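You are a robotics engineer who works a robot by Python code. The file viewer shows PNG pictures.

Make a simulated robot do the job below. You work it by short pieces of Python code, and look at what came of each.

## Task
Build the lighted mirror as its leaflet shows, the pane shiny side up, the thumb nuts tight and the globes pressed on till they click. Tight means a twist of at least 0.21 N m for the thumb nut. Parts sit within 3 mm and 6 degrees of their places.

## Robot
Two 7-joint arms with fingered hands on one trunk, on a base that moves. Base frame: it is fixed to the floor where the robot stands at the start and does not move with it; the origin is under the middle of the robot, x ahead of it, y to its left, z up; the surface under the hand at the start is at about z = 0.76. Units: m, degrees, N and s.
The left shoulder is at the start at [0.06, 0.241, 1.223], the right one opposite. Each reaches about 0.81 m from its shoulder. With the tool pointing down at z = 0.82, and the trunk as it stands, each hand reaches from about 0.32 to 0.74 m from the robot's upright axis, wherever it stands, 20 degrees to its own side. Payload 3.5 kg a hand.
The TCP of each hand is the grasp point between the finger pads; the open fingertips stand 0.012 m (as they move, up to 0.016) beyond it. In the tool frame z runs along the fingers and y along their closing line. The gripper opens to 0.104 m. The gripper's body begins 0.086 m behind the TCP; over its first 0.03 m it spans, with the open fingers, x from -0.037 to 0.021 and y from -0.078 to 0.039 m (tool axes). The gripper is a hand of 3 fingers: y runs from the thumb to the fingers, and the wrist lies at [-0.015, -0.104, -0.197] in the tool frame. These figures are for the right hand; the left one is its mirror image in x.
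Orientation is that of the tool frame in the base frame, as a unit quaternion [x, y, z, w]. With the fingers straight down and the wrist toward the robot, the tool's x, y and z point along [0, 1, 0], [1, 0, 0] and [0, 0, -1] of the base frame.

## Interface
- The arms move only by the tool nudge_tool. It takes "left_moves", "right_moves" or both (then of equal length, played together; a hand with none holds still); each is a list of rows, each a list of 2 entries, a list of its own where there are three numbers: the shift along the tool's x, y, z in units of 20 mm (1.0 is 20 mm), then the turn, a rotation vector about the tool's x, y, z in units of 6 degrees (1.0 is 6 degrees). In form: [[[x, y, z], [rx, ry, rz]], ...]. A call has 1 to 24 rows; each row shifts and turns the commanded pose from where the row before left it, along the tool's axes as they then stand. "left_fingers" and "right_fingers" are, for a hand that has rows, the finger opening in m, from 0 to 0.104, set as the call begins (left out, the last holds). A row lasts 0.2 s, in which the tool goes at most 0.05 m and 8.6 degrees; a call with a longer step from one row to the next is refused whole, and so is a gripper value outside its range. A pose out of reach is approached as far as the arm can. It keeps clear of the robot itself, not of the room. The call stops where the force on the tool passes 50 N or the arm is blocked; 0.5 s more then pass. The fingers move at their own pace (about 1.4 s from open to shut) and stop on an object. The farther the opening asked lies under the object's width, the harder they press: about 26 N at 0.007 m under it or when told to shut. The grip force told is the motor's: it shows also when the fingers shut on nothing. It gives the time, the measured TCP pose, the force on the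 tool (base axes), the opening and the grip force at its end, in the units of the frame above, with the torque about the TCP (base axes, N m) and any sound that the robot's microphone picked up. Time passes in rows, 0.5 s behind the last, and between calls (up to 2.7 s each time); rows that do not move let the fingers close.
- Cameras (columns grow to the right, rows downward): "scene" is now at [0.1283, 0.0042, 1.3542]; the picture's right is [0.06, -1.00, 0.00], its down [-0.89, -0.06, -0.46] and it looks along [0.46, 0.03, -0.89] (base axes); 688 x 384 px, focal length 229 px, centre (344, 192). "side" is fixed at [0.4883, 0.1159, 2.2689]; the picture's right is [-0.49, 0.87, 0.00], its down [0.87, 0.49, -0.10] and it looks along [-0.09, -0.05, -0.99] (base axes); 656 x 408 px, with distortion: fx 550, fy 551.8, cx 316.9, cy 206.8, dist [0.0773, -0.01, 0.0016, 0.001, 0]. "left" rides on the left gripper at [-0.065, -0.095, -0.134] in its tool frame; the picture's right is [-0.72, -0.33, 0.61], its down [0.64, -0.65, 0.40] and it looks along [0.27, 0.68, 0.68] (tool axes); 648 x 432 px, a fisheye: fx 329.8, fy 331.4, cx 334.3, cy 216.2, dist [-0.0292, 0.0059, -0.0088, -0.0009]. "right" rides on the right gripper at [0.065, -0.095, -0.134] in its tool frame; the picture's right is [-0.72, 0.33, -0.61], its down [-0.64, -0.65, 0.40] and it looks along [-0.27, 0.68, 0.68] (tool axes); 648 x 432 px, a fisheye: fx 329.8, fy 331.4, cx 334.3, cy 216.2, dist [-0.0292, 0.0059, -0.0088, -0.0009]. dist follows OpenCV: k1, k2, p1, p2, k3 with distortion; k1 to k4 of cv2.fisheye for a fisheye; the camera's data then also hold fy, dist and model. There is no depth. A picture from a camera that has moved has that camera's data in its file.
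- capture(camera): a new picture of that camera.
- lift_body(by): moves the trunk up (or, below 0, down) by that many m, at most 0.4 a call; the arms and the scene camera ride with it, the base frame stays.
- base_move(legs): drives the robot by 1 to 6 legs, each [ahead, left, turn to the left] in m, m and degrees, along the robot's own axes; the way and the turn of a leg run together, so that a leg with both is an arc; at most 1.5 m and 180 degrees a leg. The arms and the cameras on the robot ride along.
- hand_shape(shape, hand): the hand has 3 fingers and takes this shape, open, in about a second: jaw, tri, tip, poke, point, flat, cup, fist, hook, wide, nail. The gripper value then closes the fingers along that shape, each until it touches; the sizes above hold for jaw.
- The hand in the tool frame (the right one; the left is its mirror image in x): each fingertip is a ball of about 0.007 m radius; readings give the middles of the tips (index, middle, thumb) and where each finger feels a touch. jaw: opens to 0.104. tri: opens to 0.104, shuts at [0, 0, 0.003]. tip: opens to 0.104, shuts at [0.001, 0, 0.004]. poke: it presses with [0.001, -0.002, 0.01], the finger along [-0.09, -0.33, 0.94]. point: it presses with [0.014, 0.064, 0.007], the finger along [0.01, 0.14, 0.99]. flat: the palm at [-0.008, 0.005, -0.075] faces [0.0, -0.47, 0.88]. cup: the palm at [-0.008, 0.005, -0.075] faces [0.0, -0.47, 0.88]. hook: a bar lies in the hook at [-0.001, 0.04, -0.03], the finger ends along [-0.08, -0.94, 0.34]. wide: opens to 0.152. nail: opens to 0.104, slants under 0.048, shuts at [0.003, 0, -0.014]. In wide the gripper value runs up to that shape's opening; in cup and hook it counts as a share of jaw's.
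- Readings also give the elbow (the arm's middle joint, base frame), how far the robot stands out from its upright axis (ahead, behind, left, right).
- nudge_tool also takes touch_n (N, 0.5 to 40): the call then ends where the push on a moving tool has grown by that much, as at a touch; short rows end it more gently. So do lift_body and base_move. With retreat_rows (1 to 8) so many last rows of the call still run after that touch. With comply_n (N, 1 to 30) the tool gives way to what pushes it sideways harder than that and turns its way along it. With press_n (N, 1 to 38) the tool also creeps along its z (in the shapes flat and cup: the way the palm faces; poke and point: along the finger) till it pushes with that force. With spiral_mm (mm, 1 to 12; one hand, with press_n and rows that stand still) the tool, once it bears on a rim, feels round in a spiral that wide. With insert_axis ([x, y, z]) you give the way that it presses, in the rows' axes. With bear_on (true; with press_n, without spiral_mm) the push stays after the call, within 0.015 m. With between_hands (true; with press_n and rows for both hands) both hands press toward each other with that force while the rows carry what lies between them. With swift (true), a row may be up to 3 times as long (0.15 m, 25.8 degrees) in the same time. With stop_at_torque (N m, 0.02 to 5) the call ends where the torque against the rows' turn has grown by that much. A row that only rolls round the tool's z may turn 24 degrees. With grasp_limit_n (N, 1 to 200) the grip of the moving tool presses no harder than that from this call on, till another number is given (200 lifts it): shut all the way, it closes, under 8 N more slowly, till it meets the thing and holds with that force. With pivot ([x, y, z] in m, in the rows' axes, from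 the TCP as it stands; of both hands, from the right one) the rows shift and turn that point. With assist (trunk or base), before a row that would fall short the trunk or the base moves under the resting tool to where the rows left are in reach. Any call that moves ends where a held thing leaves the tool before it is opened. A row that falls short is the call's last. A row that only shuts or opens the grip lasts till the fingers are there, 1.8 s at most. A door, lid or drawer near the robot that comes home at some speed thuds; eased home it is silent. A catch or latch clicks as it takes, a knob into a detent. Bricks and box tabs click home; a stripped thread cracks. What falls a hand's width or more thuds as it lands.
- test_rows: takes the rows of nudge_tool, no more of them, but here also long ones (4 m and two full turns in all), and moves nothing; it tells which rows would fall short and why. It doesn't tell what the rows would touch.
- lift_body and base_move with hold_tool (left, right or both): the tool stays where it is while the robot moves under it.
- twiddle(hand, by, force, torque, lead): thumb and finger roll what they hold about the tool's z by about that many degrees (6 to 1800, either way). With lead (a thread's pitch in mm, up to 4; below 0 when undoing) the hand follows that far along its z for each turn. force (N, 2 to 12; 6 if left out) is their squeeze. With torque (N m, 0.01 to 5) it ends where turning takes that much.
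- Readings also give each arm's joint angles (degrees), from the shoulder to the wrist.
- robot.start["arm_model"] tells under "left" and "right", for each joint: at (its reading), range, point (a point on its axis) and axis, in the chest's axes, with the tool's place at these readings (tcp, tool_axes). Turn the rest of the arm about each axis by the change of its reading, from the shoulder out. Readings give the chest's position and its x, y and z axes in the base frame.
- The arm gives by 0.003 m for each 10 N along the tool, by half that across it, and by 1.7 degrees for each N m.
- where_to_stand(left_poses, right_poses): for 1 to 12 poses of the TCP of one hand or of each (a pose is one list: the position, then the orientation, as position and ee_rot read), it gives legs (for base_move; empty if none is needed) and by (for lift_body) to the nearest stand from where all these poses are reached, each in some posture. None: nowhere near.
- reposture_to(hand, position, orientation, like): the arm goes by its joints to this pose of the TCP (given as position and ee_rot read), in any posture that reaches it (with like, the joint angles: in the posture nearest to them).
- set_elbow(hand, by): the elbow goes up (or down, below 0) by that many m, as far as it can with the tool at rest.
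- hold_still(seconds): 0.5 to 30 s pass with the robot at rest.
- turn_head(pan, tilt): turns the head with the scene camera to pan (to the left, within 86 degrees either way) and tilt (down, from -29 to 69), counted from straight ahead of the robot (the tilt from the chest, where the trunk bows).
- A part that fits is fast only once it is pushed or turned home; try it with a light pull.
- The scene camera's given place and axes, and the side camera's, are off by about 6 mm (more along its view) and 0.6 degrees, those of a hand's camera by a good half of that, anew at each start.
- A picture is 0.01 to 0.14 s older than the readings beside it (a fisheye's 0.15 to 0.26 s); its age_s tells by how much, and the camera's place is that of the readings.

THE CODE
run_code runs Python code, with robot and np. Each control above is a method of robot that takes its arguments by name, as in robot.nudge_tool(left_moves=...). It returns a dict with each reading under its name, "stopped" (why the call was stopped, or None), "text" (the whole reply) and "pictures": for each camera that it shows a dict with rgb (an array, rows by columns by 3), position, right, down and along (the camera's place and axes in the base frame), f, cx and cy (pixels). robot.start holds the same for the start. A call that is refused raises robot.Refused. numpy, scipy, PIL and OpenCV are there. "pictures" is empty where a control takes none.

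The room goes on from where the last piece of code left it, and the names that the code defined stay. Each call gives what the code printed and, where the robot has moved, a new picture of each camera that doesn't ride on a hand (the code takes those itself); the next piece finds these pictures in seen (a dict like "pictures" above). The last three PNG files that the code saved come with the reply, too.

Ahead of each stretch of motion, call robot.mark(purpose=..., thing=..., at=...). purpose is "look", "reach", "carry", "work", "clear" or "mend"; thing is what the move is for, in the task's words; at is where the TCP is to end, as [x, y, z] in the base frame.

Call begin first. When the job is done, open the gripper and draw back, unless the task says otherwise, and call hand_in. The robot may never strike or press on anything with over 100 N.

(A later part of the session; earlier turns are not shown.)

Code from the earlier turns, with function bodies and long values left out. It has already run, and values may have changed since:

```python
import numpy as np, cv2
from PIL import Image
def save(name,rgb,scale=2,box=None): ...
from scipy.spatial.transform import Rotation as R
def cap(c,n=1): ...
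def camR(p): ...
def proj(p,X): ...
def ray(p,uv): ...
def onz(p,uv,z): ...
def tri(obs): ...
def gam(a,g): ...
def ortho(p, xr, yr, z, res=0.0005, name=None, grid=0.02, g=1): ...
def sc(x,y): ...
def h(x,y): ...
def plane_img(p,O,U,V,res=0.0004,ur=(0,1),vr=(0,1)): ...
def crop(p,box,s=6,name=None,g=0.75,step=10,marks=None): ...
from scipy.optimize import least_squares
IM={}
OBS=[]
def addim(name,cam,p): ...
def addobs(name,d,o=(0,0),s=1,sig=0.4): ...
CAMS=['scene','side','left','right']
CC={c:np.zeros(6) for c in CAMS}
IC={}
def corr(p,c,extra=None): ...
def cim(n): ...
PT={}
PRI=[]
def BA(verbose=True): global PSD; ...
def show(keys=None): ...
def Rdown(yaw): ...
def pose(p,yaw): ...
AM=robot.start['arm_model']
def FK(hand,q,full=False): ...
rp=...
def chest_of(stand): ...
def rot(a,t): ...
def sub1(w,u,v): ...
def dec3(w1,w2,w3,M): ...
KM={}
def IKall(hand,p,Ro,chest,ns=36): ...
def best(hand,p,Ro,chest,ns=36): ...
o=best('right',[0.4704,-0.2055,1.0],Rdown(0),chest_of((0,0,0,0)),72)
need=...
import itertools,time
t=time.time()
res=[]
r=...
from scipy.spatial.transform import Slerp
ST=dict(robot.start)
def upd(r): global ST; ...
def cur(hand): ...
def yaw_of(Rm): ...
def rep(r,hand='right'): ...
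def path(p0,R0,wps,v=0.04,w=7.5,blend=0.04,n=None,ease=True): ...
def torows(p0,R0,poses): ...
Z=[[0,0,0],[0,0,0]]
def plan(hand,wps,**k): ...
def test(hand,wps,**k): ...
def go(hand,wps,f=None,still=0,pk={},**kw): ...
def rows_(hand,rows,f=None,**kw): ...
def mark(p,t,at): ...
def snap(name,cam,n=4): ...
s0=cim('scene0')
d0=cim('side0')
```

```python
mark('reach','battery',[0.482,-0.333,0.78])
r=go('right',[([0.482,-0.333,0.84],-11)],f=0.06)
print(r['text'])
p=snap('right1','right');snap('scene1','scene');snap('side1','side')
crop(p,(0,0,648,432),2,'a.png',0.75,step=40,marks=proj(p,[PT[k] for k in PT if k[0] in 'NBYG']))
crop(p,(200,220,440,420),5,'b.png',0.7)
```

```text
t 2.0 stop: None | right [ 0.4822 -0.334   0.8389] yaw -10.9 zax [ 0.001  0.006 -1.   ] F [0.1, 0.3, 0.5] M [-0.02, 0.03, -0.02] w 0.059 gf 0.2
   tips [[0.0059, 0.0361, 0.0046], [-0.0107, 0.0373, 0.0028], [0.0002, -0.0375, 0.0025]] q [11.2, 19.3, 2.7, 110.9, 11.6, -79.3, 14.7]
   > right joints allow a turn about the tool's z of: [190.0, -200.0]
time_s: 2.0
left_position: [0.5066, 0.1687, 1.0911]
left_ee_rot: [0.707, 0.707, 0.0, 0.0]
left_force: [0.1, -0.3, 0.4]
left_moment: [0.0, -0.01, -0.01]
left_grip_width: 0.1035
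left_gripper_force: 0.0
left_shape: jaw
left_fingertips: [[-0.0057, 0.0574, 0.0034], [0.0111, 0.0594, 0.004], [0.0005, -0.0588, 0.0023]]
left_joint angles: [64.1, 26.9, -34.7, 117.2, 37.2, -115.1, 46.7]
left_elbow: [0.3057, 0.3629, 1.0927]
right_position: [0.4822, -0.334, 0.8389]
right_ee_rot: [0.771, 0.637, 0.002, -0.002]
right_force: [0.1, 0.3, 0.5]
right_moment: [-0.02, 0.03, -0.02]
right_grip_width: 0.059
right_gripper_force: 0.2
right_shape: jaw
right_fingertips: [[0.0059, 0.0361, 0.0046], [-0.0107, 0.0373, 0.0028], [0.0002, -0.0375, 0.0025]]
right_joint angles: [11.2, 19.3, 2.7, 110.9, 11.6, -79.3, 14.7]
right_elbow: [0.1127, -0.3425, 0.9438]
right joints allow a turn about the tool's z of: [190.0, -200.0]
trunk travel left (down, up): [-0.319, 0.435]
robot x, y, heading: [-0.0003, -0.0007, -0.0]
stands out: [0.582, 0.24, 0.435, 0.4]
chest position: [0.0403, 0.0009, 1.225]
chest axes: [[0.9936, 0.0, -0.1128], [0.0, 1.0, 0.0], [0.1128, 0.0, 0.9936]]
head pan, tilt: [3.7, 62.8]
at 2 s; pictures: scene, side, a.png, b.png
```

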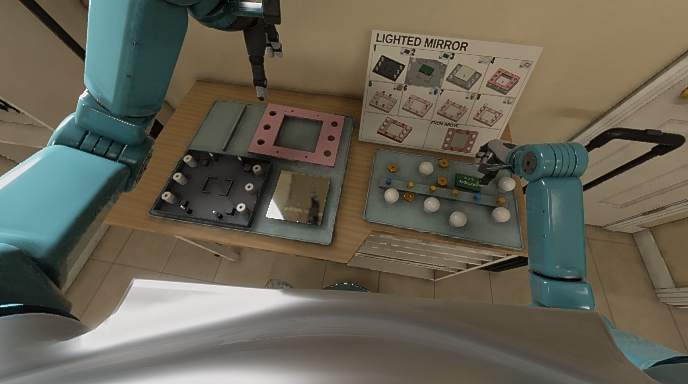

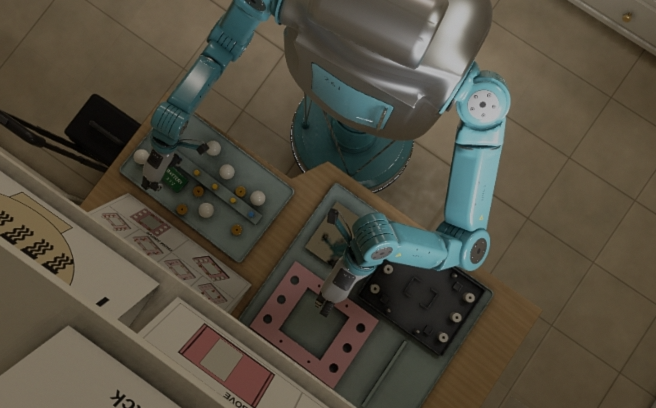

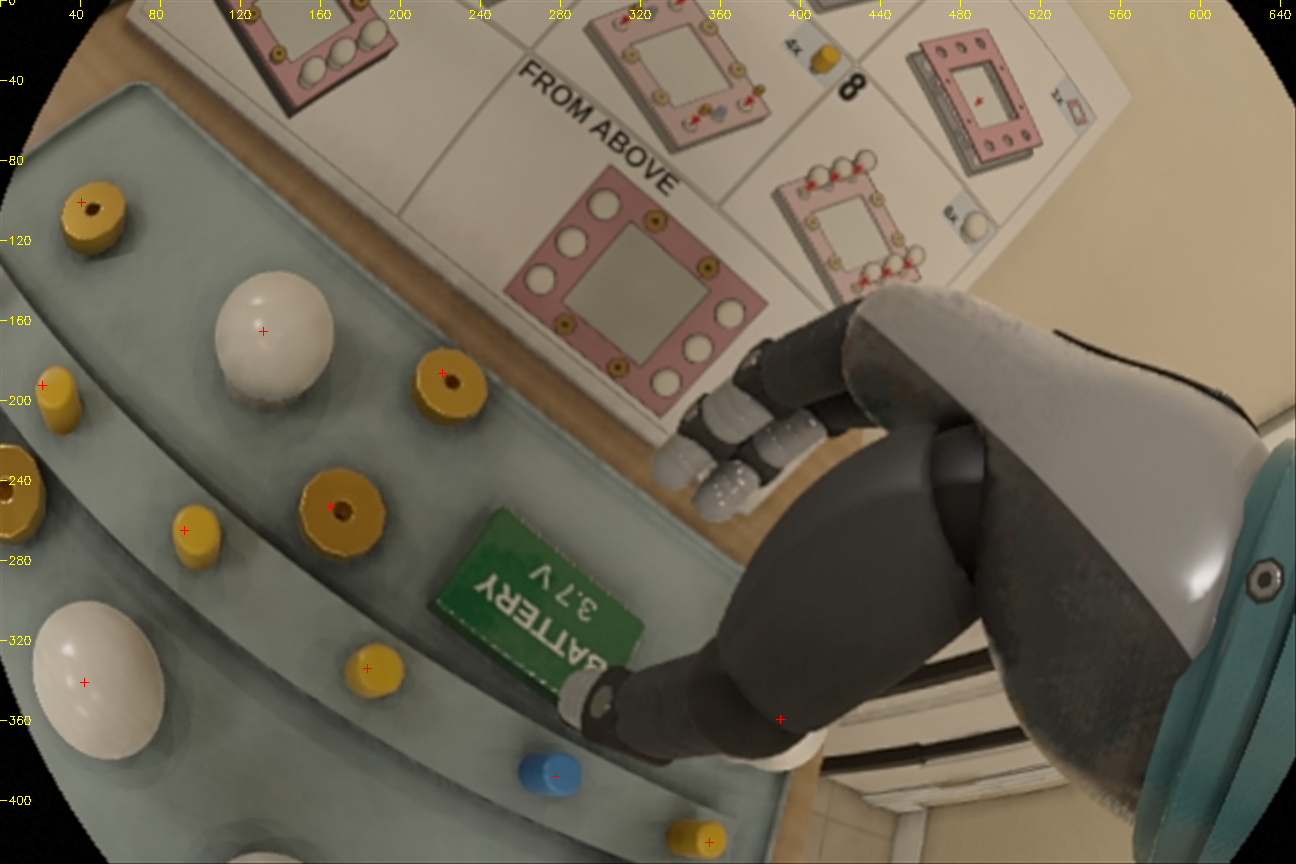

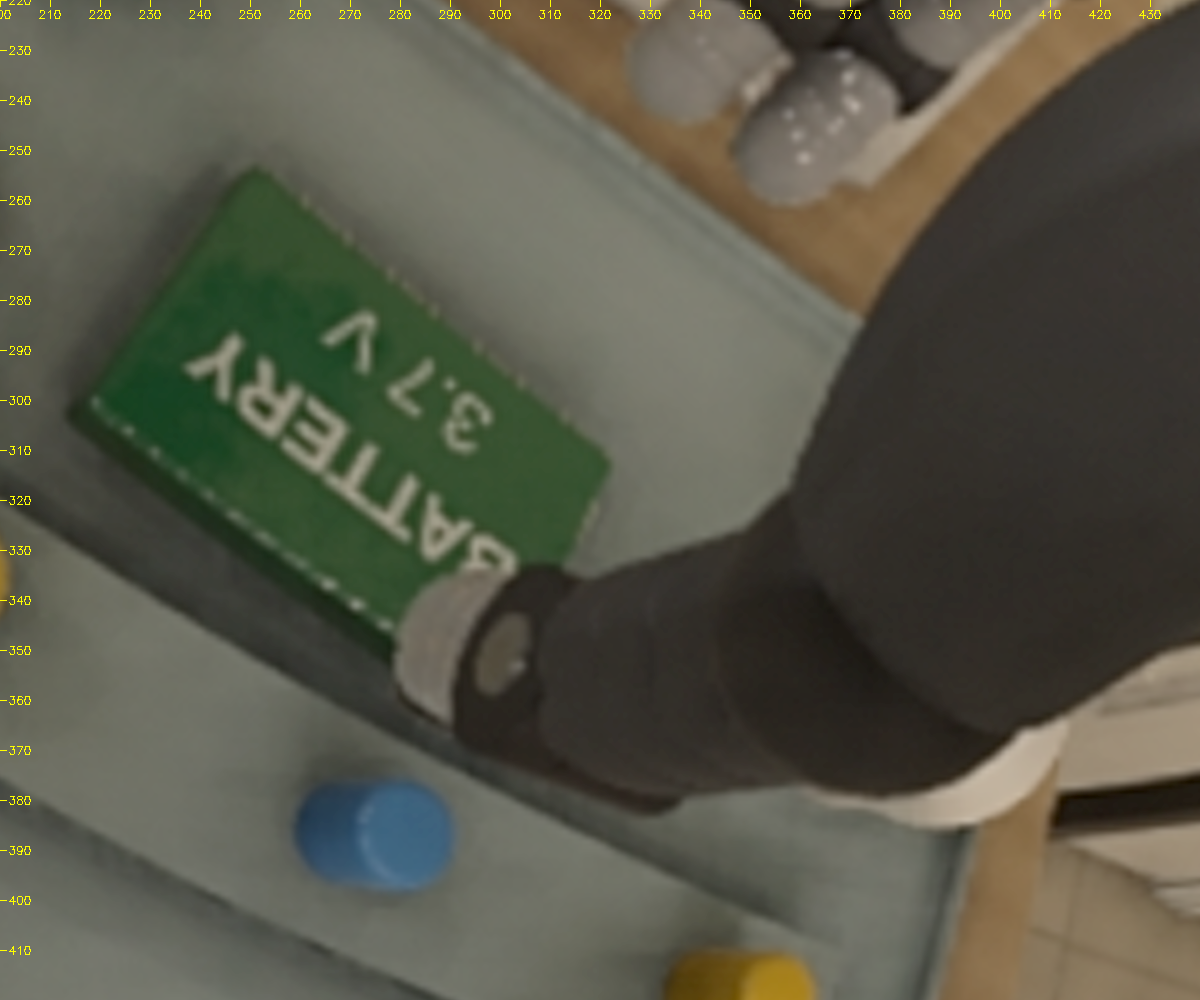

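```python
def intool(p,pos,quat):
    Rm=R.from_quat(quat).as_matrix();return np.round(Rm.T@(p['position']-np.array(pos)),4),np.round(camR(p)@Rm,4)
print(intool(IM['right0'][1],robot.start['right_position'],robot.start['right_ee_rot']))
print(intool(IM['right1'][1],ST['right_position'],ST['right_ee_rot']))
p=cim('right1')
crop(p,(0,80,260,400),4,'a.png',0.7)
crop(cim('scene1'),(420,140,540,255),9,'b.png',0.7)
crop(cim('side1'),(125,115,235,225),9,'c.png',0.55)
```

```text
(array([ 0.0646, -0.0944, -0.1366]), array([[-0.7184,  0.3275, -0.6138],
       [-0.6419, -0.6522,  0.4032],
       [-0.2682,  0.6836,  0.6788]]))
(array([ 0.0656, -0.0937, -0.1366]), array([[-0.7187,  0.3243, -0.615 ],
       [-0.6406, -0.6529,  0.4042],
       [-0.2705,  0.6845,  0.677 ]]))
at 2 s; pictures: a.png, b.png, c.png
```

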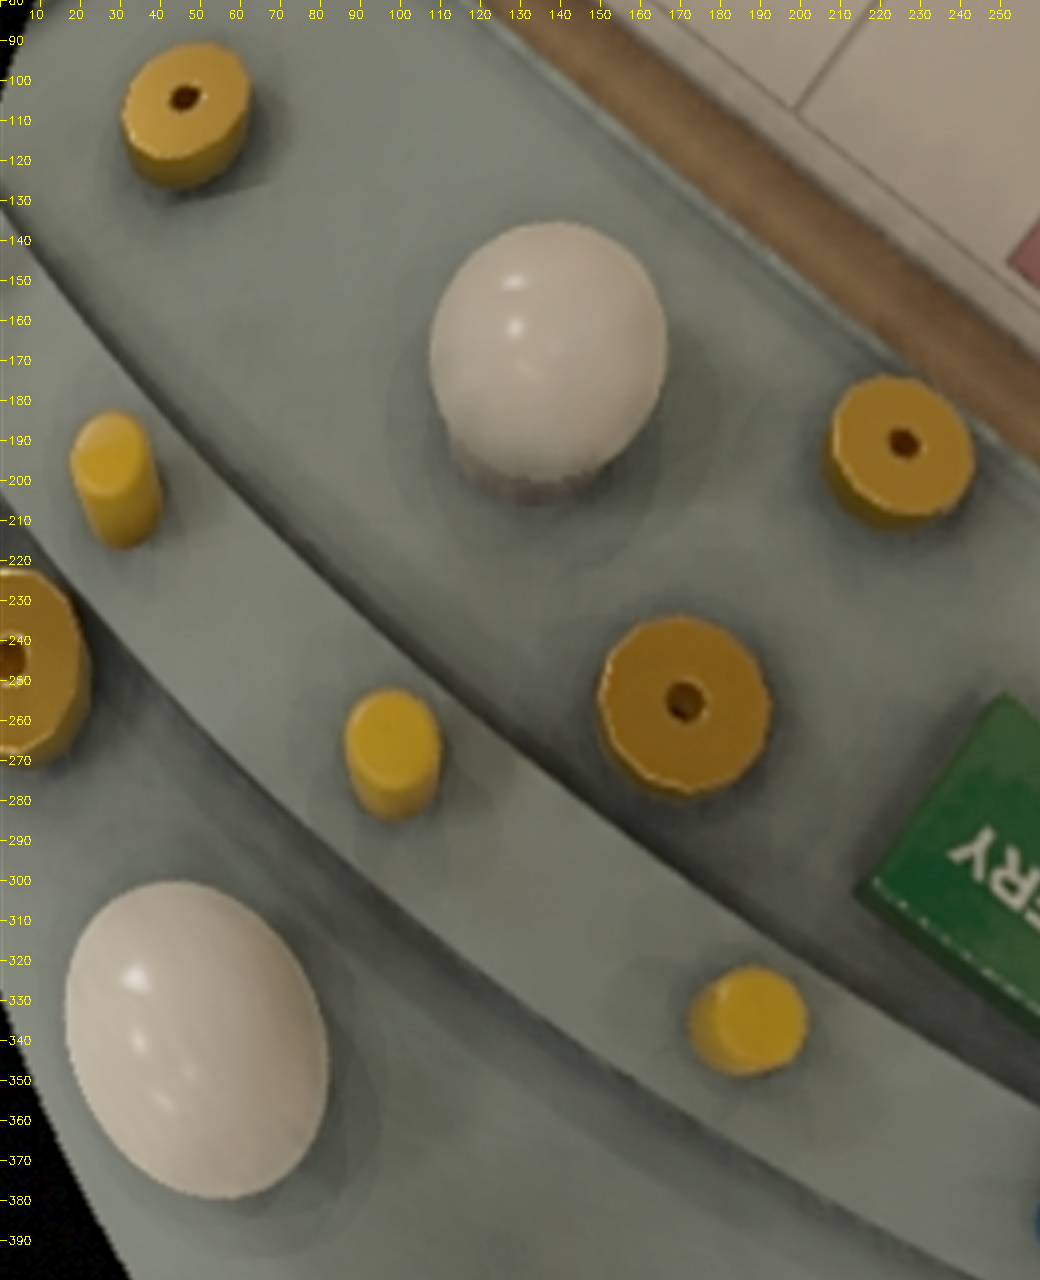

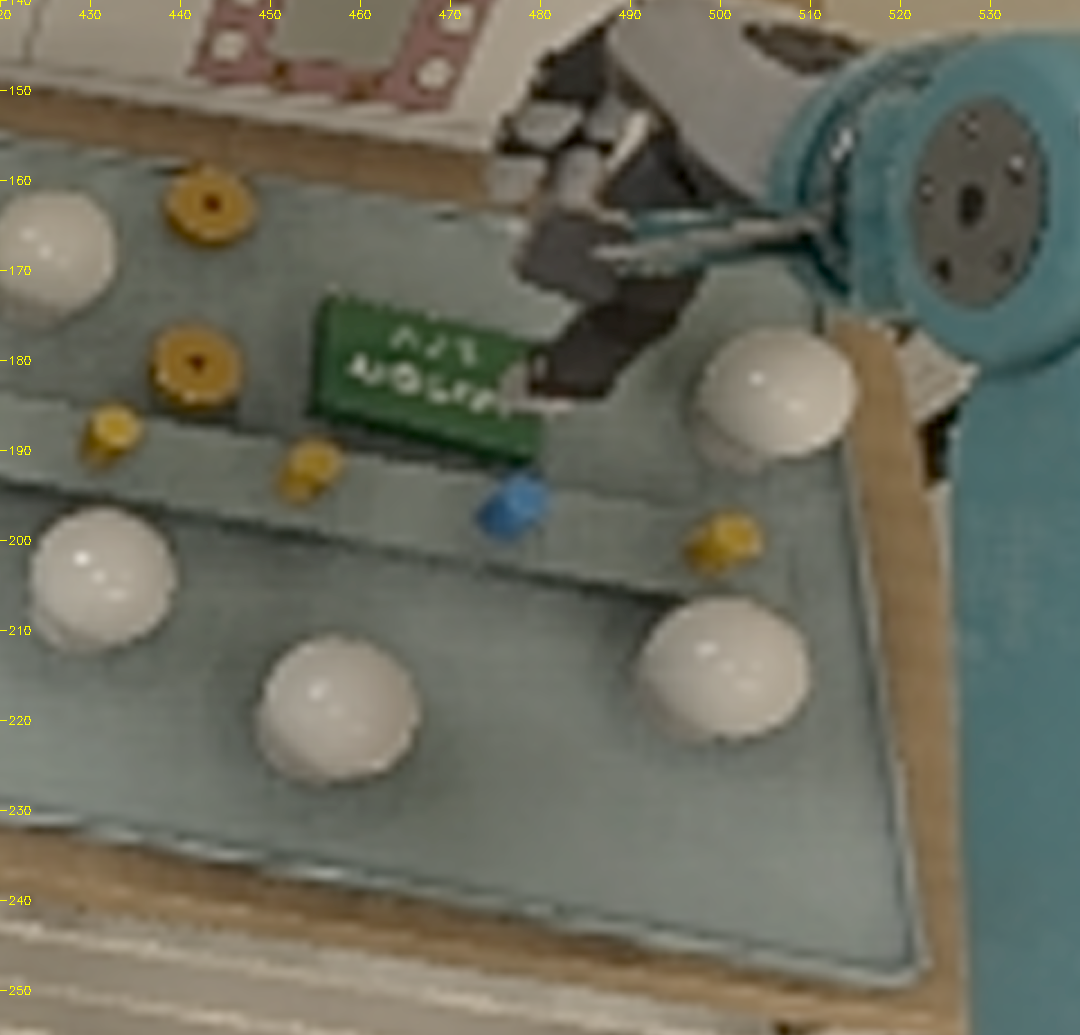

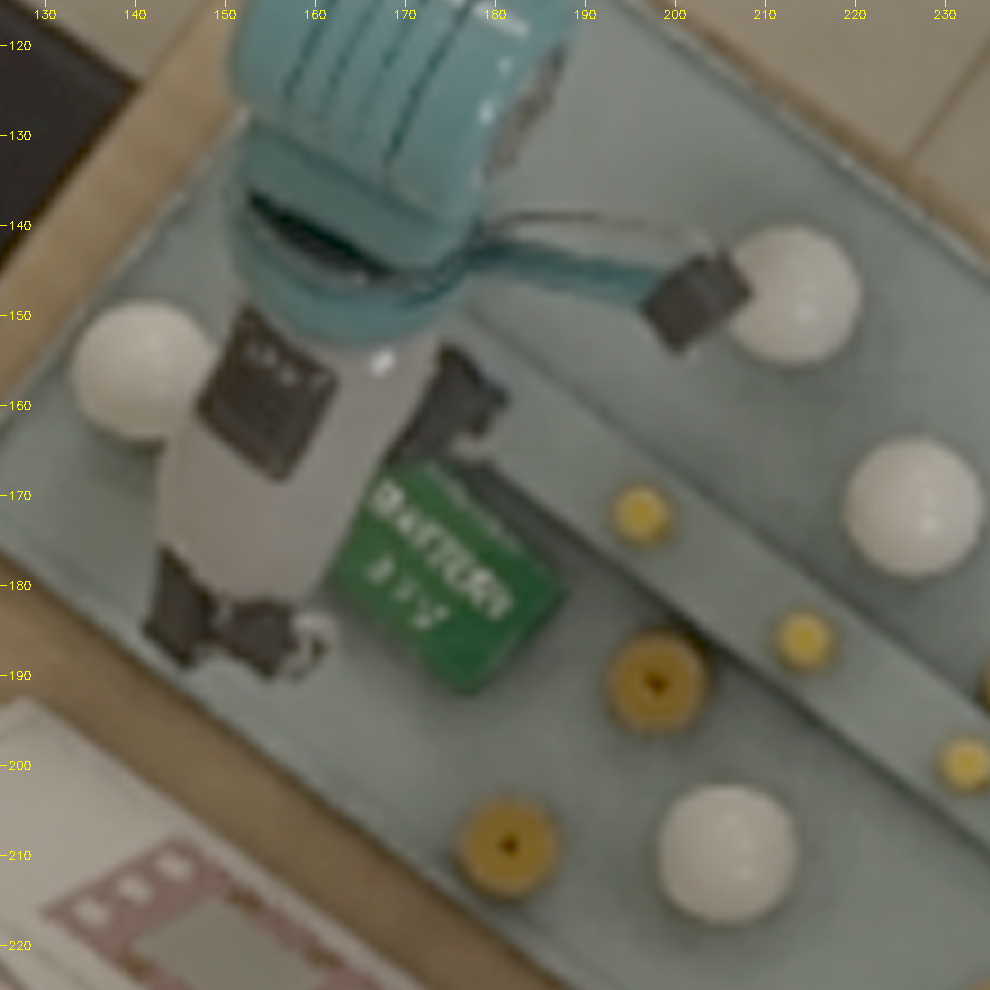

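```python
HE={'left':[],'right':[]}
def he_add(hand,p,st=None):
    st=st or ST
    Rm=R.from_quat(st[hand+'_ee_rot']).as_matrix();HE[hand].append((Rm.T@(p['position']-np.array(st[hand+'_position'])),camR(p)@Rm))
he_add('right',IM['right0'][1],robot.start);he_add('left',IM['left0'][1],robot.start);he_add('right',IM['right1'][1])
addobs('right1',dict(N1=(185,97),N3=(685,702),N4=(904,442),Y1=(110,453),Y2=(392,738),Y3=(757,1019),G2=(549,350,1),G3=(196,1040,1.2),Bfl=(1006,694,.8),Bnl=(872,879,.8)),(0,80),4,.4)
addobs('right1',dict(B2=(405,836),Bfr=(611,462,.8)),(200,220),5,.5)
addobs('right1',dict(Y4=(711,840,.7)),(-.25,-.25),2)
addobs('scene1',dict(G5=(729,667),G6=(780,392),Bfl=(330,296,.6),Bnl=(324,398,.6)),(420,140),9,.4)
addobs('scene0',dict(Bfr=(912,298,.6),Bnr=(907,381,.7)),(350,135),7)
addobs('side1',dict(G4=(791,295),Y3=(642,515),N3=(657,683),N4=(509,845),Bfl=(466,698,.5),Bnl=(566,592,.5)),(125,115),9,.3)
addobs('side0',dict(Bnr=(357,443,.6),Bfr=(292,515,.6)),(110,90),6)
# scene1/side1 are the same camera poses as scene0/side0
for i,o in enumerate(OBS):
    if o[0] in('scene1','side1'): OBS[i]=(o[0][:-1]+'0',)+o[1:]
print(IM['scene1'][1]['position'],IM['scene0'][1]['position'],IM['scene1'][1]['along'])
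addobs('scene0',dict(Rnl=(200,357,.6),Rfl=(211,291,.9)),(350,135),7)
addobs('side0',dict(Rnl=(912,749,.5),Rfl=(870,806,.5)),(110,90),6)
addobs('right0',dict(Rnl=(296,320,.6),Rfl=(353,266,.6)),(0,160),3)
addobs('left0',dict(Rnl=(1421,377,.7),Rfl=(1378,306,.7)),(280,150),4)
BA();show([k for k in sorted(PT) if k[0] in 'NBYGR'])
p=cim('right1')
ortho(p,(0.39,0.55),(-0.42,-0.22),PT['Bnl'][2],0.0002,'a.png',0.01,0.7)
```

```text
[0.1284 0.0042 1.3542] [0.1283 0.0042 1.3542] [ 0.4562  0.0292 -0.8894]
cost 62.4 dof 170
scene [  0.2  -2.  -12.7] [-0.22 -0.05 -0.08] sd [2.2 2.6 2.5] [0.21 0.17 0.16]
side [  1.6   1.  -10.6] [-0.12 -0.06 -0.16] sd [3.5 3.6 4.9] [0.16 0.15 0.14]
left [0.5 2.  0.3] [0.03 0.1  0.13] sd [1.9 1.9 2.5] [0.18 0.17 0.16]
right [1.2 3.2 4.1] [ 0.22  0.24 -0.07] sd [1.9 1.8 2.6] [0.15 0.17 0.15]
scene0 rms 0.20 [ 0.  -0.1 -0.1] [-0. -0. -0.] []
side0 rms 0.16 [ 0.  0. -0.] [-0. -0. -0.] []
left0 rms 0.17 [0.  0.1 0. ] [0.   0.01 0.01] []
right0 rms 0.27 [0.3 0.2 0.5] [-0.02  0.07  0.04] []
right1 rms 0.21 [-0.3 -0.  -0.4] [ 0.04 -0.05 -0.05] []
B1 [ 0.4641 -0.1031  0.7935] [2.3 1.9 3.5]
B2 [ 0.4289 -0.35    0.797 ] [2.3 2.8 4.3]
Bfl [ 0.5126 -0.3127  0.7751] [2.7 2.3 4. ]
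Bfr [ 0.4963 -0.379   0.7768] [2.8 3.  4.4]
Bnl [ 0.4693 -0.3015  0.7792] [2.6 2.3 4.5]
Bnr [ 0.4548 -0.3672  0.782 ] [2.8 3.2 5.5]
G1 [ 0.4164 -0.1101  0.7902] [2.2 1.9 3.6]
G2 [ 0.5145 -0.2154  0.7887] [2.4 2.  3.2]
G3 [ 0.3958 -0.2198  0.7894] [2.2 1.9 3.2]
G4 [ 0.3579 -0.2857  0.7895] [2.2 2.3 4. ]
G5 [ 0.3782 -0.4032  0.7902] [2.3 2.7 4. ]
G6 [ 0.475  -0.4417  0.7922] [2.5 2.8 3.7]
N1 [ 0.5197 -0.1191  0.778 ] [2.4 1.9 2.9]
N2 [ 0.4234 -0.1622  0.7779] [2.3 1.9 3.8]
N3 [ 0.4804 -0.2632  0.7784] [2.3 2.  3.2]
N4 [ 0.5447 -0.2762  0.7787] [2.5 2.1 3.2]
Rfl [ 0.4822 -0.0807  0.7772] [2.4 1.9 3.7]
Rnl [ 0.452  -0.0767  0.7748] [2.3 1.9 3.6]
Y1 [ 0.4557 -0.1656  0.7925] [2.2 1.9 2.9]
Y2 [ 0.447  -0.2278  0.793 ] [2.2 1.9 3.1]
Y3 [ 0.4379 -0.2896  0.7939] [2.3 2.1 3.5]
Y4 [ 0.4213 -0.4147  0.7928] [2.3 2.6 3.3]
at 2 s; pictures: a.png
```

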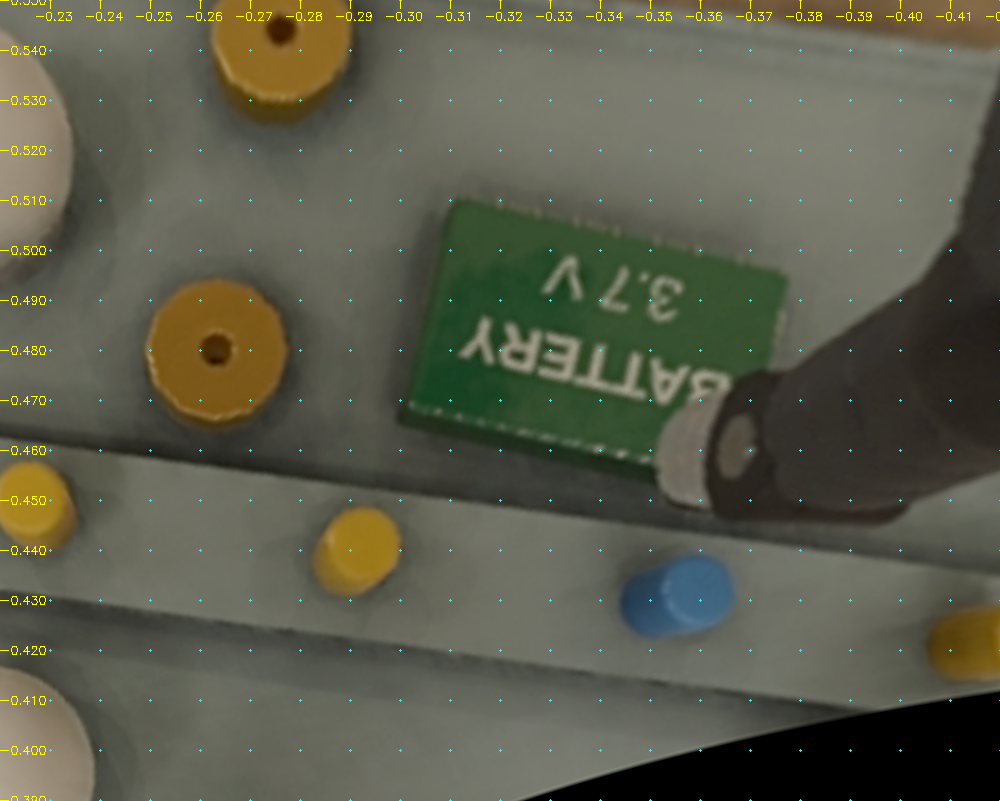

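```python
def sphere_outline(p,C,r,n=40):
    d=C-p['position'];D=np.linalg.norm(d);d=d/D;u=np.cross(d,[0.3,0.5,0.8]);u/=np.linalg.norm(u);v=np.cross(d,u)
    t=np.linspace(0,2*np.pi,n,endpoint=False);a=np.arcsin(r/D)
    return proj(p,p['position']+D*(np.cos(a)*d+np.sin(a)*(np.outer(np.cos(t),u)+np.outer(np.sin(t),v))))
def cropd(p,box,s,name,pts,g=0.7,step=10,col=(255,0,0)):
    im=crop(p,box,s,None,g,step)
    for u in np.reshape(pts,(-1,2)):
        if np.all(np.isfinite(u)) and np.abs(u).max()<5000: cv2.circle(im,(int(round((u[0]-box[0])*s)),int(round((u[1]-box[1])*s))),1,col,-1)
    if name: Image.fromarray(im).save(name)
    return im
def tipsW(hand,st=None):
    st=st or ST
    return np.array(st[hand+'_position'])+np.array(st[hand+'_fingertips'])@R.from_quat(st[hand+'_ee_rot']).as_matrix().T
p=cim('right1');cropd(p,(260,190,420,400),5,'a.png',np.concatenate([sphere_outline(p,c,0.007) for c in tipsW('right')]))
p=cim('right0');cropd(p,(240,170,420,430),4,'b.png',np.concatenate([sphere_outline(p,c,0.007) for c in tipsW('right',robot.start)]))
```

```text
at 2 s; pictures: a.png, b.png
```

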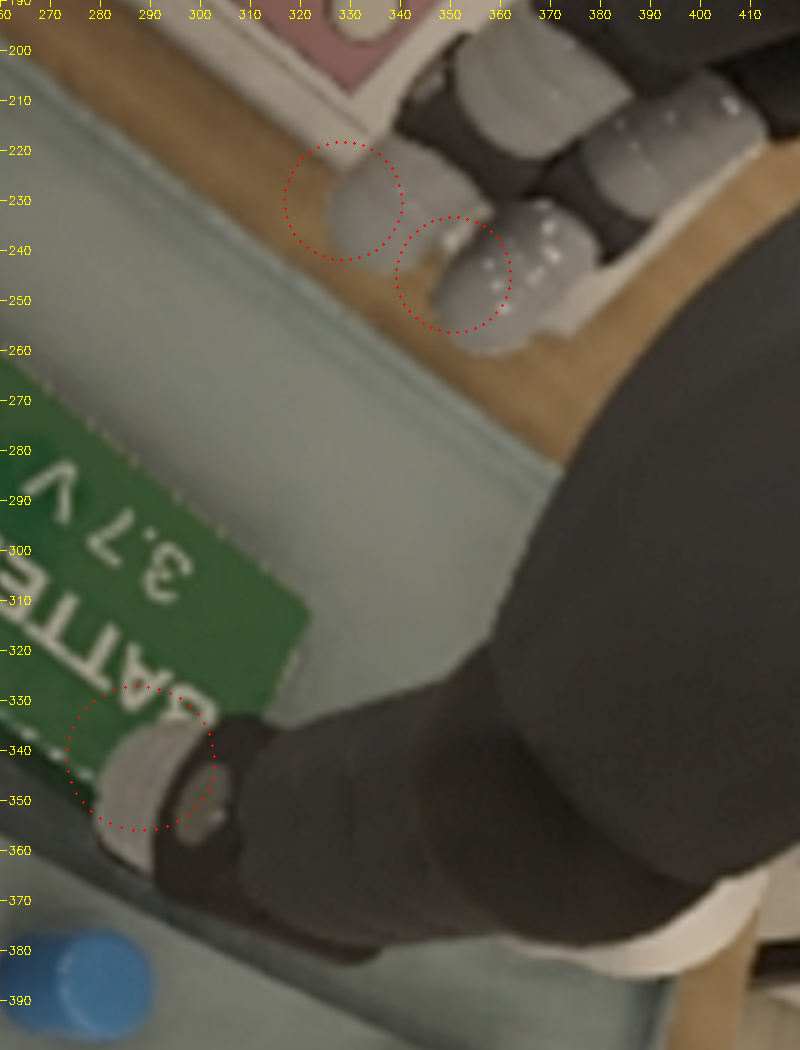

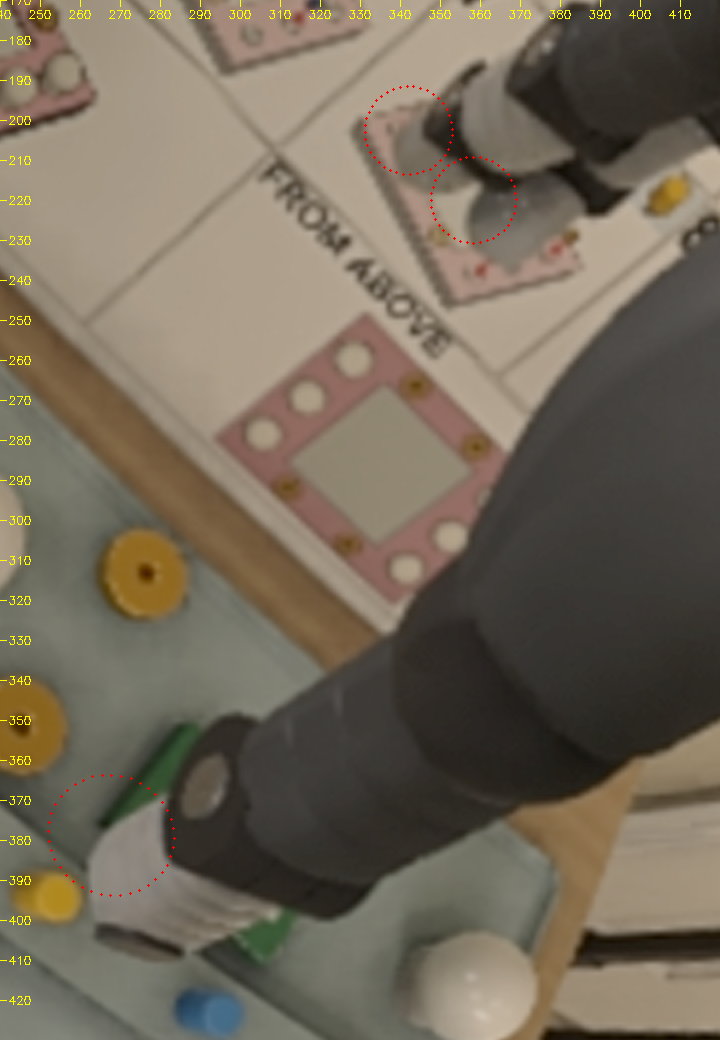

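```python
TOBS=[]  # (hand, tool point, uv, sigma)
def toolcam(hand,v=None):
    t=np.mean([h_[0] for h_ in HE[hand]],0);M=np.mean([h_[1] for h_ in HE[hand]],0)
    q=dict(IM[hand+'0'][1]);q['position']=t;q['right'],q['down'],q['along']=M
    return corr(q,CC[hand] if v is None else v)
TOBS+= [('right',[0.0058,0.0367,0.004],(337.5,232.5),1.3),('right',[-0.0108,0.0371,0.0033],(358.5,249),1.3),('right',[0,-0.0375,0.0025],(294,349),3),
        ('right',[0.0057,0.059,0.003],(349.5,207),1.8),('right',[-0.011,0.059,0.0038],(367.5,225.5),1.3)]
import inspect
def BA(verbose=True):
    cnt={}
    for o in OBS: cnt.setdefault(o[1],[]).append(o)
    names=[k for k in cnt if len(cnt[k])>1]
    X0=np.array([tri([(cim(o[0]),o[2]) for o in cnt[k]])[0] for k in names])
    ims=[n for n in IM if any(o[0]==n and o[1] in names for o in OBS)]
    idx={k:i for i,k in enumerate(names)}
    by={n:[o for o in OBS if o[0]==n and o[1] in idx] for n in ims}
    arr={n:(np.array([idx[o[1]] for o in by[n]]),np.array([o[2] for o in by[n]]),np.array([o[3] for o in by[n]])) for n in ims}
    sg={'scene':[.005,.005,.009]+[.007]*3,'side':[.005,.005,.009]+[.007]*3,'left':[.003,.003,.005]+[.005]*3,'right':[.003,.003,.005]+[.005]*3}
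    si={'scene':[.0007]*3+[.001]*3,'side':[1e-5]*6,'left':[.0006]*3+[.002]*3,'right':[.0006]*3+[.002]*3}
    si.update(SI)
    n1=24+6*len(ims)
    def f(x,det=False):
        X=x[n1:].reshape(-1,3);r=[];D={}
        for j,n in enumerate(ims):
            c,p=IM[n];k=CAMS.index(c);e=x[24+6*j:30+6*j]
            q=corr(p,x[6*k:6*k+6],e);i,uv,s=arr[n]
            d=proj(q,X[i])-uv;D[n]=d
            z=(d/s[:,None]).ravel()
            r.append(np.sign(z)*np.sqrt(2*4*(np.sqrt(1+z*z/4)-1)));r.append(e/si.get(n,si[c]))
        for k,c in enumerate(CAMS):
            r.append(x[6*k:6*k+6]/sg[c])
            T=[t for t in TOBS if t[0]==c]
            if T:
                d=proj(toolcam(c,x[6*k:6*k+6]),[t[1] for t in T])-[t[2] for t in T]
                r.append((d/np.array([t[3] for t in T])[:,None]).ravel())
                if det: print('tips',c,np.round(d,1).tolist())
        if PRI:
            pt={k:X[i] for k,i in idx.items()}
            for g in PRI: r.append(np.ravel(g(pt)))
        return D if det else np.concatenate(r)
    x0=np.concatenate([CC[c] for c in CAMS]+[IC.get(n,np.zeros(6)) for n in ims]+[X0.ravel()])
    s=least_squares(f,x0,x_scale=0.001,max_nfev=8)
    x=s.x;C=np.linalg.inv(s.jac.T@s.jac);sd=np.sqrt(np.diag(C))
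    for k,c in enumerate(CAMS): CC[c]=x[6*k:6*k+6]
    for j,n in enumerate(ims): IC[n]=x[24+6*j:30+6*j]
    for k,i in idx.items(): PT[k]=x[n1+3*i:n1+3*i+3]
    global PSD; PSD={k:sd[n1+3*i:n1+3*i+3] for k,i in idx.items()}
    if verbose:
        print('cost',round(2*s.cost,1),'dof',len(s.fun)-len(x))
        for k,c in enumerate(CAMS): print(c,np.round(CC[c][:3]*1e3,1),np.round(np.degrees(CC[c][3:]),2),'sd',np.round(sd[6*k:6*k+3]*1e3,1),np.round(np.degrees(sd[6*k+3:6*k+6]),2))
        for n,d in f(x,True).items():
            print(n,'rms %.2f'%np.sqrt((d**2).mean()),np.round(IC[n][:3]*1e3,1),np.round(np.degrees(IC[n][3:]),2),[(o[1],np.round(e,1).tolist()) for o,e in zip(by[n],d) if np.abs(e).max()>3*o[3]])
SI={}
def level(keys,s):
    return lambda pt:(lambda z:(z-z.mean())/s)(np.array([pt[k][2] for k in keys if k in pt]))
PRI[:]=[level(['N1','N2','N3','N4'],.0003),level(['B1','B2','Y1','Y2','Y3','Y4'],.0003),level(['G%d'%i for i in range(1,7)],.0005),level(['SL1','SL2','SL3','SR1','SR2','SR3'],.0003),level(['Bfl','Bfr','Bnl','Bnr'],.0003),level(['Pfl','Pfr','Pnl','Pnr'],.0005),level(['Rfl','Rnl'],.0003)]
p=cim('left0');cropd(p,(260,160,440,420),4,'a.png',np.concatenate([sphere_outline(p,c,0.007) for c in tipsW('left',robot.start)]))
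BA();show([k for k in sorted(PT) if k[0] in 'NBYGRSP'])
```

```text
cost 68.6 dof 210
scene [-1.8 -2.8 -9.1] [-0.23 -0.23 -0.07] sd [2.1 2.4 2.4] [0.2  0.15 0.16]
side [  2.6   2.3 -10. ] [-0.24  0.   -0.25] sd [4.2 4.3 5.3] [0.17 0.17 0.16]
left [-0.7  3.7  4.9] [-0.04 -0.02  0.17] sd [1.9 1.9 2.2] [0.21 0.19 0.18]
right [-3.   1.3  7.9] [ 0.35  0.05 -0.04] sd [0.7 0.7 2.3] [0.17 0.18 0.16]
tips right [[-0.3, -0.2], [-0.6, -0.1], [2.5, -0.5], [0.1, 0.6], [-0.5, -0.5]]
scene0 rms 0.21 [-0.  -0.1 -0.1] [-0. -0. -0.] []
side0 rms 0.17 [ 0.  0. -0.] [-0.  0. -0.] []
left0 rms 0.19 [-0.   0.1  0.1] [-0.01 -0.    0.03] []
right0 rms 0.28 [0.6 0.3 0.6] [-0.03  0.17  0.08] []
right1 rms 0.16 [-0.4 -0.  -0.6] [ 0.06 -0.11 -0.08] []
B1 [ 0.4671 -0.0991  0.7881] [1.8 1.2 2.4]
B2 [ 0.4328 -0.3487  0.7881] [1.6 1.6 2.4]
Bfl [ 0.5149 -0.3083  0.7721] [2.1 1.6 2.9]
Bfr [ 0.4995 -0.375   0.7722] [2.  2.  2.9]
Bnl [ 0.4732 -0.2984  0.7722] [1.9 1.5 2.9]
Bnr [ 0.4586 -0.3655  0.7722] [2.2 2.2 2.9]
G1 [ 0.4193 -0.1061  0.7846] [1.7 1.2 2.5]
G2 [ 0.5173 -0.2114  0.7845] [1.9 1.2 2.5]
G3 [ 0.3987 -0.2161  0.7846] [1.6 1.2 2.5]
G4 [ 0.3607 -0.2821  0.7846] [1.7 1.6 2.5]
G5 [ 0.3813 -0.4     0.7846] [1.7 1.9 2.5]
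G6 [ 0.4787 -0.4394  0.7847] [1.9 2.  2.5]
N1 [ 0.5225 -0.1148  0.7736] [1.9 1.2 2.4]
N2 [ 0.4261 -0.1582  0.7736] [1.7 1.2 2.4]
N3 [ 0.4835 -0.2594  0.7736] [1.8 1.3 2.4]
N4 [ 0.5481 -0.2722  0.7737] [2.  1.3 2.4]
Pfl [0.4866 0.2224 0.7774] [2.3 1.9 2.9]
Pfr [0.4708 0.0703 0.7773] [2.  1.4 2.9]
Pnr [0.3199 0.0844 0.7774] [1.9 1.5 2.9]
Rfl [ 0.4853 -0.0766  0.7713] [2.  1.2 2.9]
Rnl [ 0.4546 -0.0726  0.7712] [1.9 1.2 2.9]
SL1 [0.3706 0.5152 0.801 ] [2.7 3.2 3.1]
SL2 [0.433  0.5094 0.8011] [2.7 3.2 3.1]
SL3 [0.495 0.503 0.801] [2.8 3.1 3.1]
SR2 [0.4121 0.2938 0.801 ] [2.3 2.2 3.1]
SR3 [0.4747 0.2881 0.8011] [2.3 2.1 3.1]
Y1 [ 0.4585 -0.1617  0.788 ] [1.7 1.2 2.3]
Y2 [ 0.45   -0.224   0.7881] [1.7 1.2 2.4]
Y3 [ 0.4411 -0.2862  0.7881] [1.6 1.3 2.4]
Y4 [ 0.4246 -0.4111  0.788 ] [1.7 1.9 2.4]
at 2 s; pictures: a.png
```

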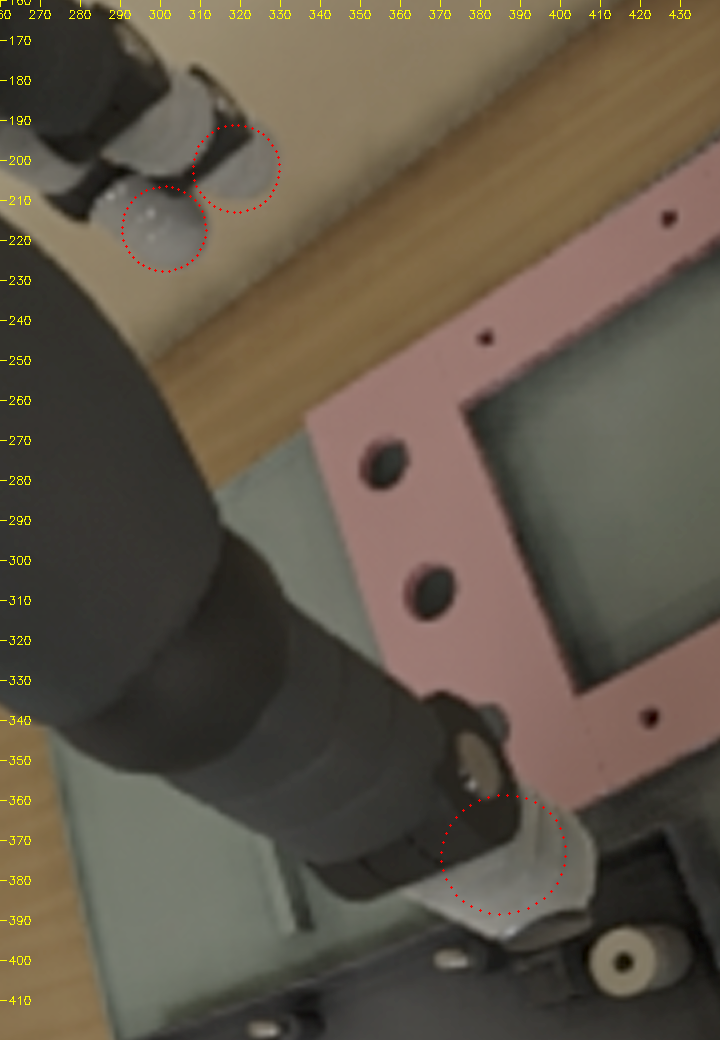

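```python
TOBS[:]=[t for t in TOBS if t[1][1]>0]
TOBS+=[('left',[-0.0057,0.0585,0.0034],(319.5,200.5),1.5),('left',[0.0111,0.0592,0.004],(301.3,216.3),1.3)]
BA(False);show(['Bfl','Bfr','Bnl','Bnr','Pfl','Pfr','Pnr','N3','B2','Y3']);print(CC)
def rect(c,yaw,hx,hy,z,n=30):
    a=np.array([np.cos(np.radians(yaw)),np.sin(np.radians(yaw)),0]);b=np.array([-a[1],a[0],0]);C=np.array([c[0],c[1],z])
    t=np.linspace(-1,1,n)[:,None]
    return np.concatenate([C+hx*a+t*hy*b,C-hx*a+t*hy*b,C+hy*b+t*hx*a,C-hy*b+t*hx*a])
def orthod(p,xr,yr,z,res,name,pts=None,grid=0.01,g=0.7):
    im=ortho(p,xr,yr,z,res,None,grid,g)
    if pts is not None:
        for X in np.reshape(pts,(-1,3)):
            Y=p['position']+(X-p['position'])*(z-p['position'][2])/(X[2]-p['position'][2])
            cv2.circle(im,(int(round((yr[1]-Y[1])/res)),int(round((xr[1]-Y[0])/res))),1,(255,0,0),-1)
    if name: Image.fromarray(im).save(name)
    return im
zb=PT['Bnl'][2];c=np.mean([PT[k] for k in ['Bfl','Bfr','Bnl','Bnr']],0);print(c)
orthod(cim('right1'),(0.41,0.53),(-0.40,-0.27),zb,0.00012,'a.png',rect(c,-12.5,0.0215,0.0345,zb))
```

```text
Bfl [ 0.5148 -0.3082  0.7724] [2.3 1.7 3.1]
Bfr [ 0.4994 -0.3749  0.7724] [2.3 2.1 3.1]
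Bnl [ 0.4732 -0.2983  0.7725] [2.1 1.6 3.1]
Bnr [ 0.4585 -0.3653  0.7725] [2.4 2.3 3.1]
Pfl [0.4871 0.2217 0.7778] [2.3 1.5 3.2]
Pfr [0.4712 0.0698 0.7778] [2.1 1.  3.1]
Pnr [0.3205 0.084  0.7778] [1.8 1.1 3.2]
N3 [ 0.4835 -0.2594  0.7739] [2.  1.3 2.7]
B2 [ 0.4328 -0.3485  0.7883] [1.8 1.7 2.6]
Y3 [ 0.4412 -0.2862  0.7883] [1.8 1.4 2.6]
{'scene': array([-0.00170169, -0.00303015, -0.00820664, -0.00374048, -0.00358221, -0.0001741 ]), 'side': array([ 0.0022443 ,  0.00229173, -0.00792171, -0.00441965, -0.00006872, -0.00329715]), 'left': array([ 0.00013308,  0.00235258,  0.0052249 , -0.00082397, -0.00041161,  0.00447072]), 'right': array([-0.00321346,  0.00125571,  0.00799984,  0.00602057,  0.00169478,  0.00006972])}
[ 0.48648342 -0.33667323  0.7724418 ]
at 2 s; pictures: a.png
```

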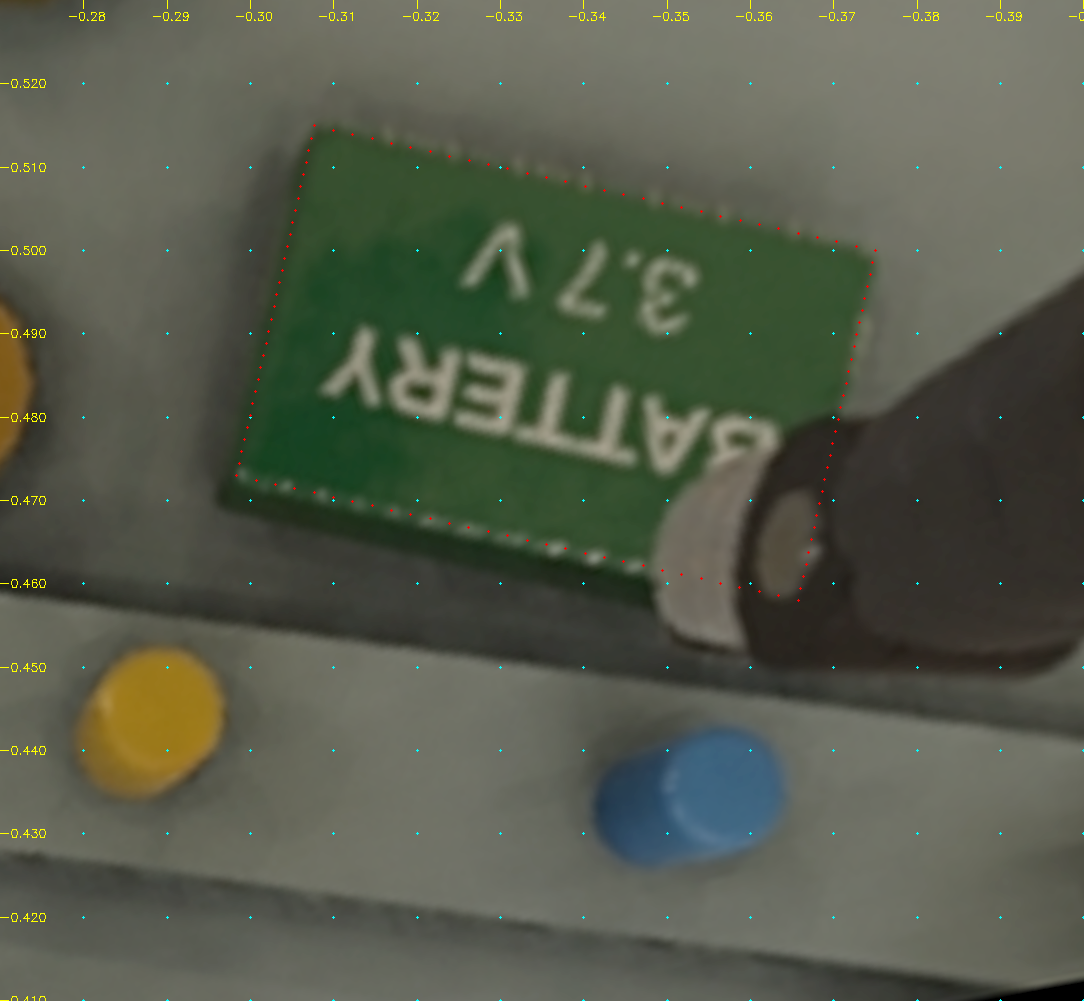

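```python
def ax(yaw): 
    return np.array([np.cos(np.radians(yaw)),np.sin(np.radians(yaw)),0]),np.array([-np.sin(np.radians(yaw)),np.cos(np.radians(yaw)),0])
def rep(r,hand='right'):
    p,Rm=cur(hand)
    print('t',r['time_s'],'stop:',r['stopped'],'|',hand,np.round(p,4),'yaw %.1f'%yaw_of(Rm),'zax',np.round(Rm[:,2],3),'F',r[hand+'_force'],'M',r[hand+'_moment'],'w',r[hand+'_grip_width'],'gf',r[hand+'_gripper_force'])
    print('   tips',r[hand+'_fingertips'],'q',r[hand+'_joint angles'],'chest',r['chest position'])
    known=('time_s','left_position','left_ee','left_force:','left_moment','left_grip','left_shape','left_fingertips','left_joint','left_elbow','right_position','right_ee','right_force:','right_moment','right_grip','right_shape','right_fingertips','right_joint','right_elbow','trunk travel','robot x','stands out','chest ','head pan','right joints allow','left joints allow')
    for l in r['text'].split('\n'):
        if not l.startswith(known): print('   >',l)
def hsnap(name,hand='right',n=3):
    p=snap(name,hand,n);he_add(hand,IM[name][1]);return p
a_,b_=ax(-12.5);g=np.array([0.4865,-0.3367,0])+0.003*a_+0.001*b_
r=go('right',[(g+[0,0,0.792],-12.5)],f=0.048,pk=dict(v=0.025))
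p=hsnap('right2')
print(intool(IM['right2'][1],ST['right_position'],ST['right_ee_rot']))
cropd(p,(0,0,648,432),2,'a.png',np.concatenate([sphere_outline(p,c,0.007) for c in tipsW('right')]+[proj(p,rect(c,-12.5,0.0215,0.0345,zb))]+[proj(p,[PT[k] for k in PT if k[0] in 'NBYG'])]),step=40)
cropd(p,(200,180,440,380),5,'b.png',np.concatenate([sphere_outline(p,c,0.007) for c in tipsW('right')]+[proj(p,rect(c,-12.5,0.0215,0.0345,zb))]))
```

```text
t 2.9 stop: None | right [ 0.4888 -0.3379  0.7923] yaw -12.7 zax [ 0.001 -0.004 -1.   ] F [-0.5, 0.3, -0.6] M [0.01, 0.01, -0.02] w 0.0457 gf 0.1
   tips [[0.0064, 0.0283, 0.0037], [-0.0112, 0.0313, 0.0036], [-0.0004, -0.0276, 0.0027]] q [10.3, 17.4, 1.5, 102.5, 8.4, -70.4, 15.2] chest [0.0402, 0.001, 1.225]
(array([ 0.0666, -0.0936, -0.1355]), array([[-0.7182,  0.3298, -0.6128],
       [-0.6428, -0.6516,  0.4027],
       [-0.2665,  0.6831,  0.6799]]))
at 3 s; pictures: scene, side, a.png, b.png
```

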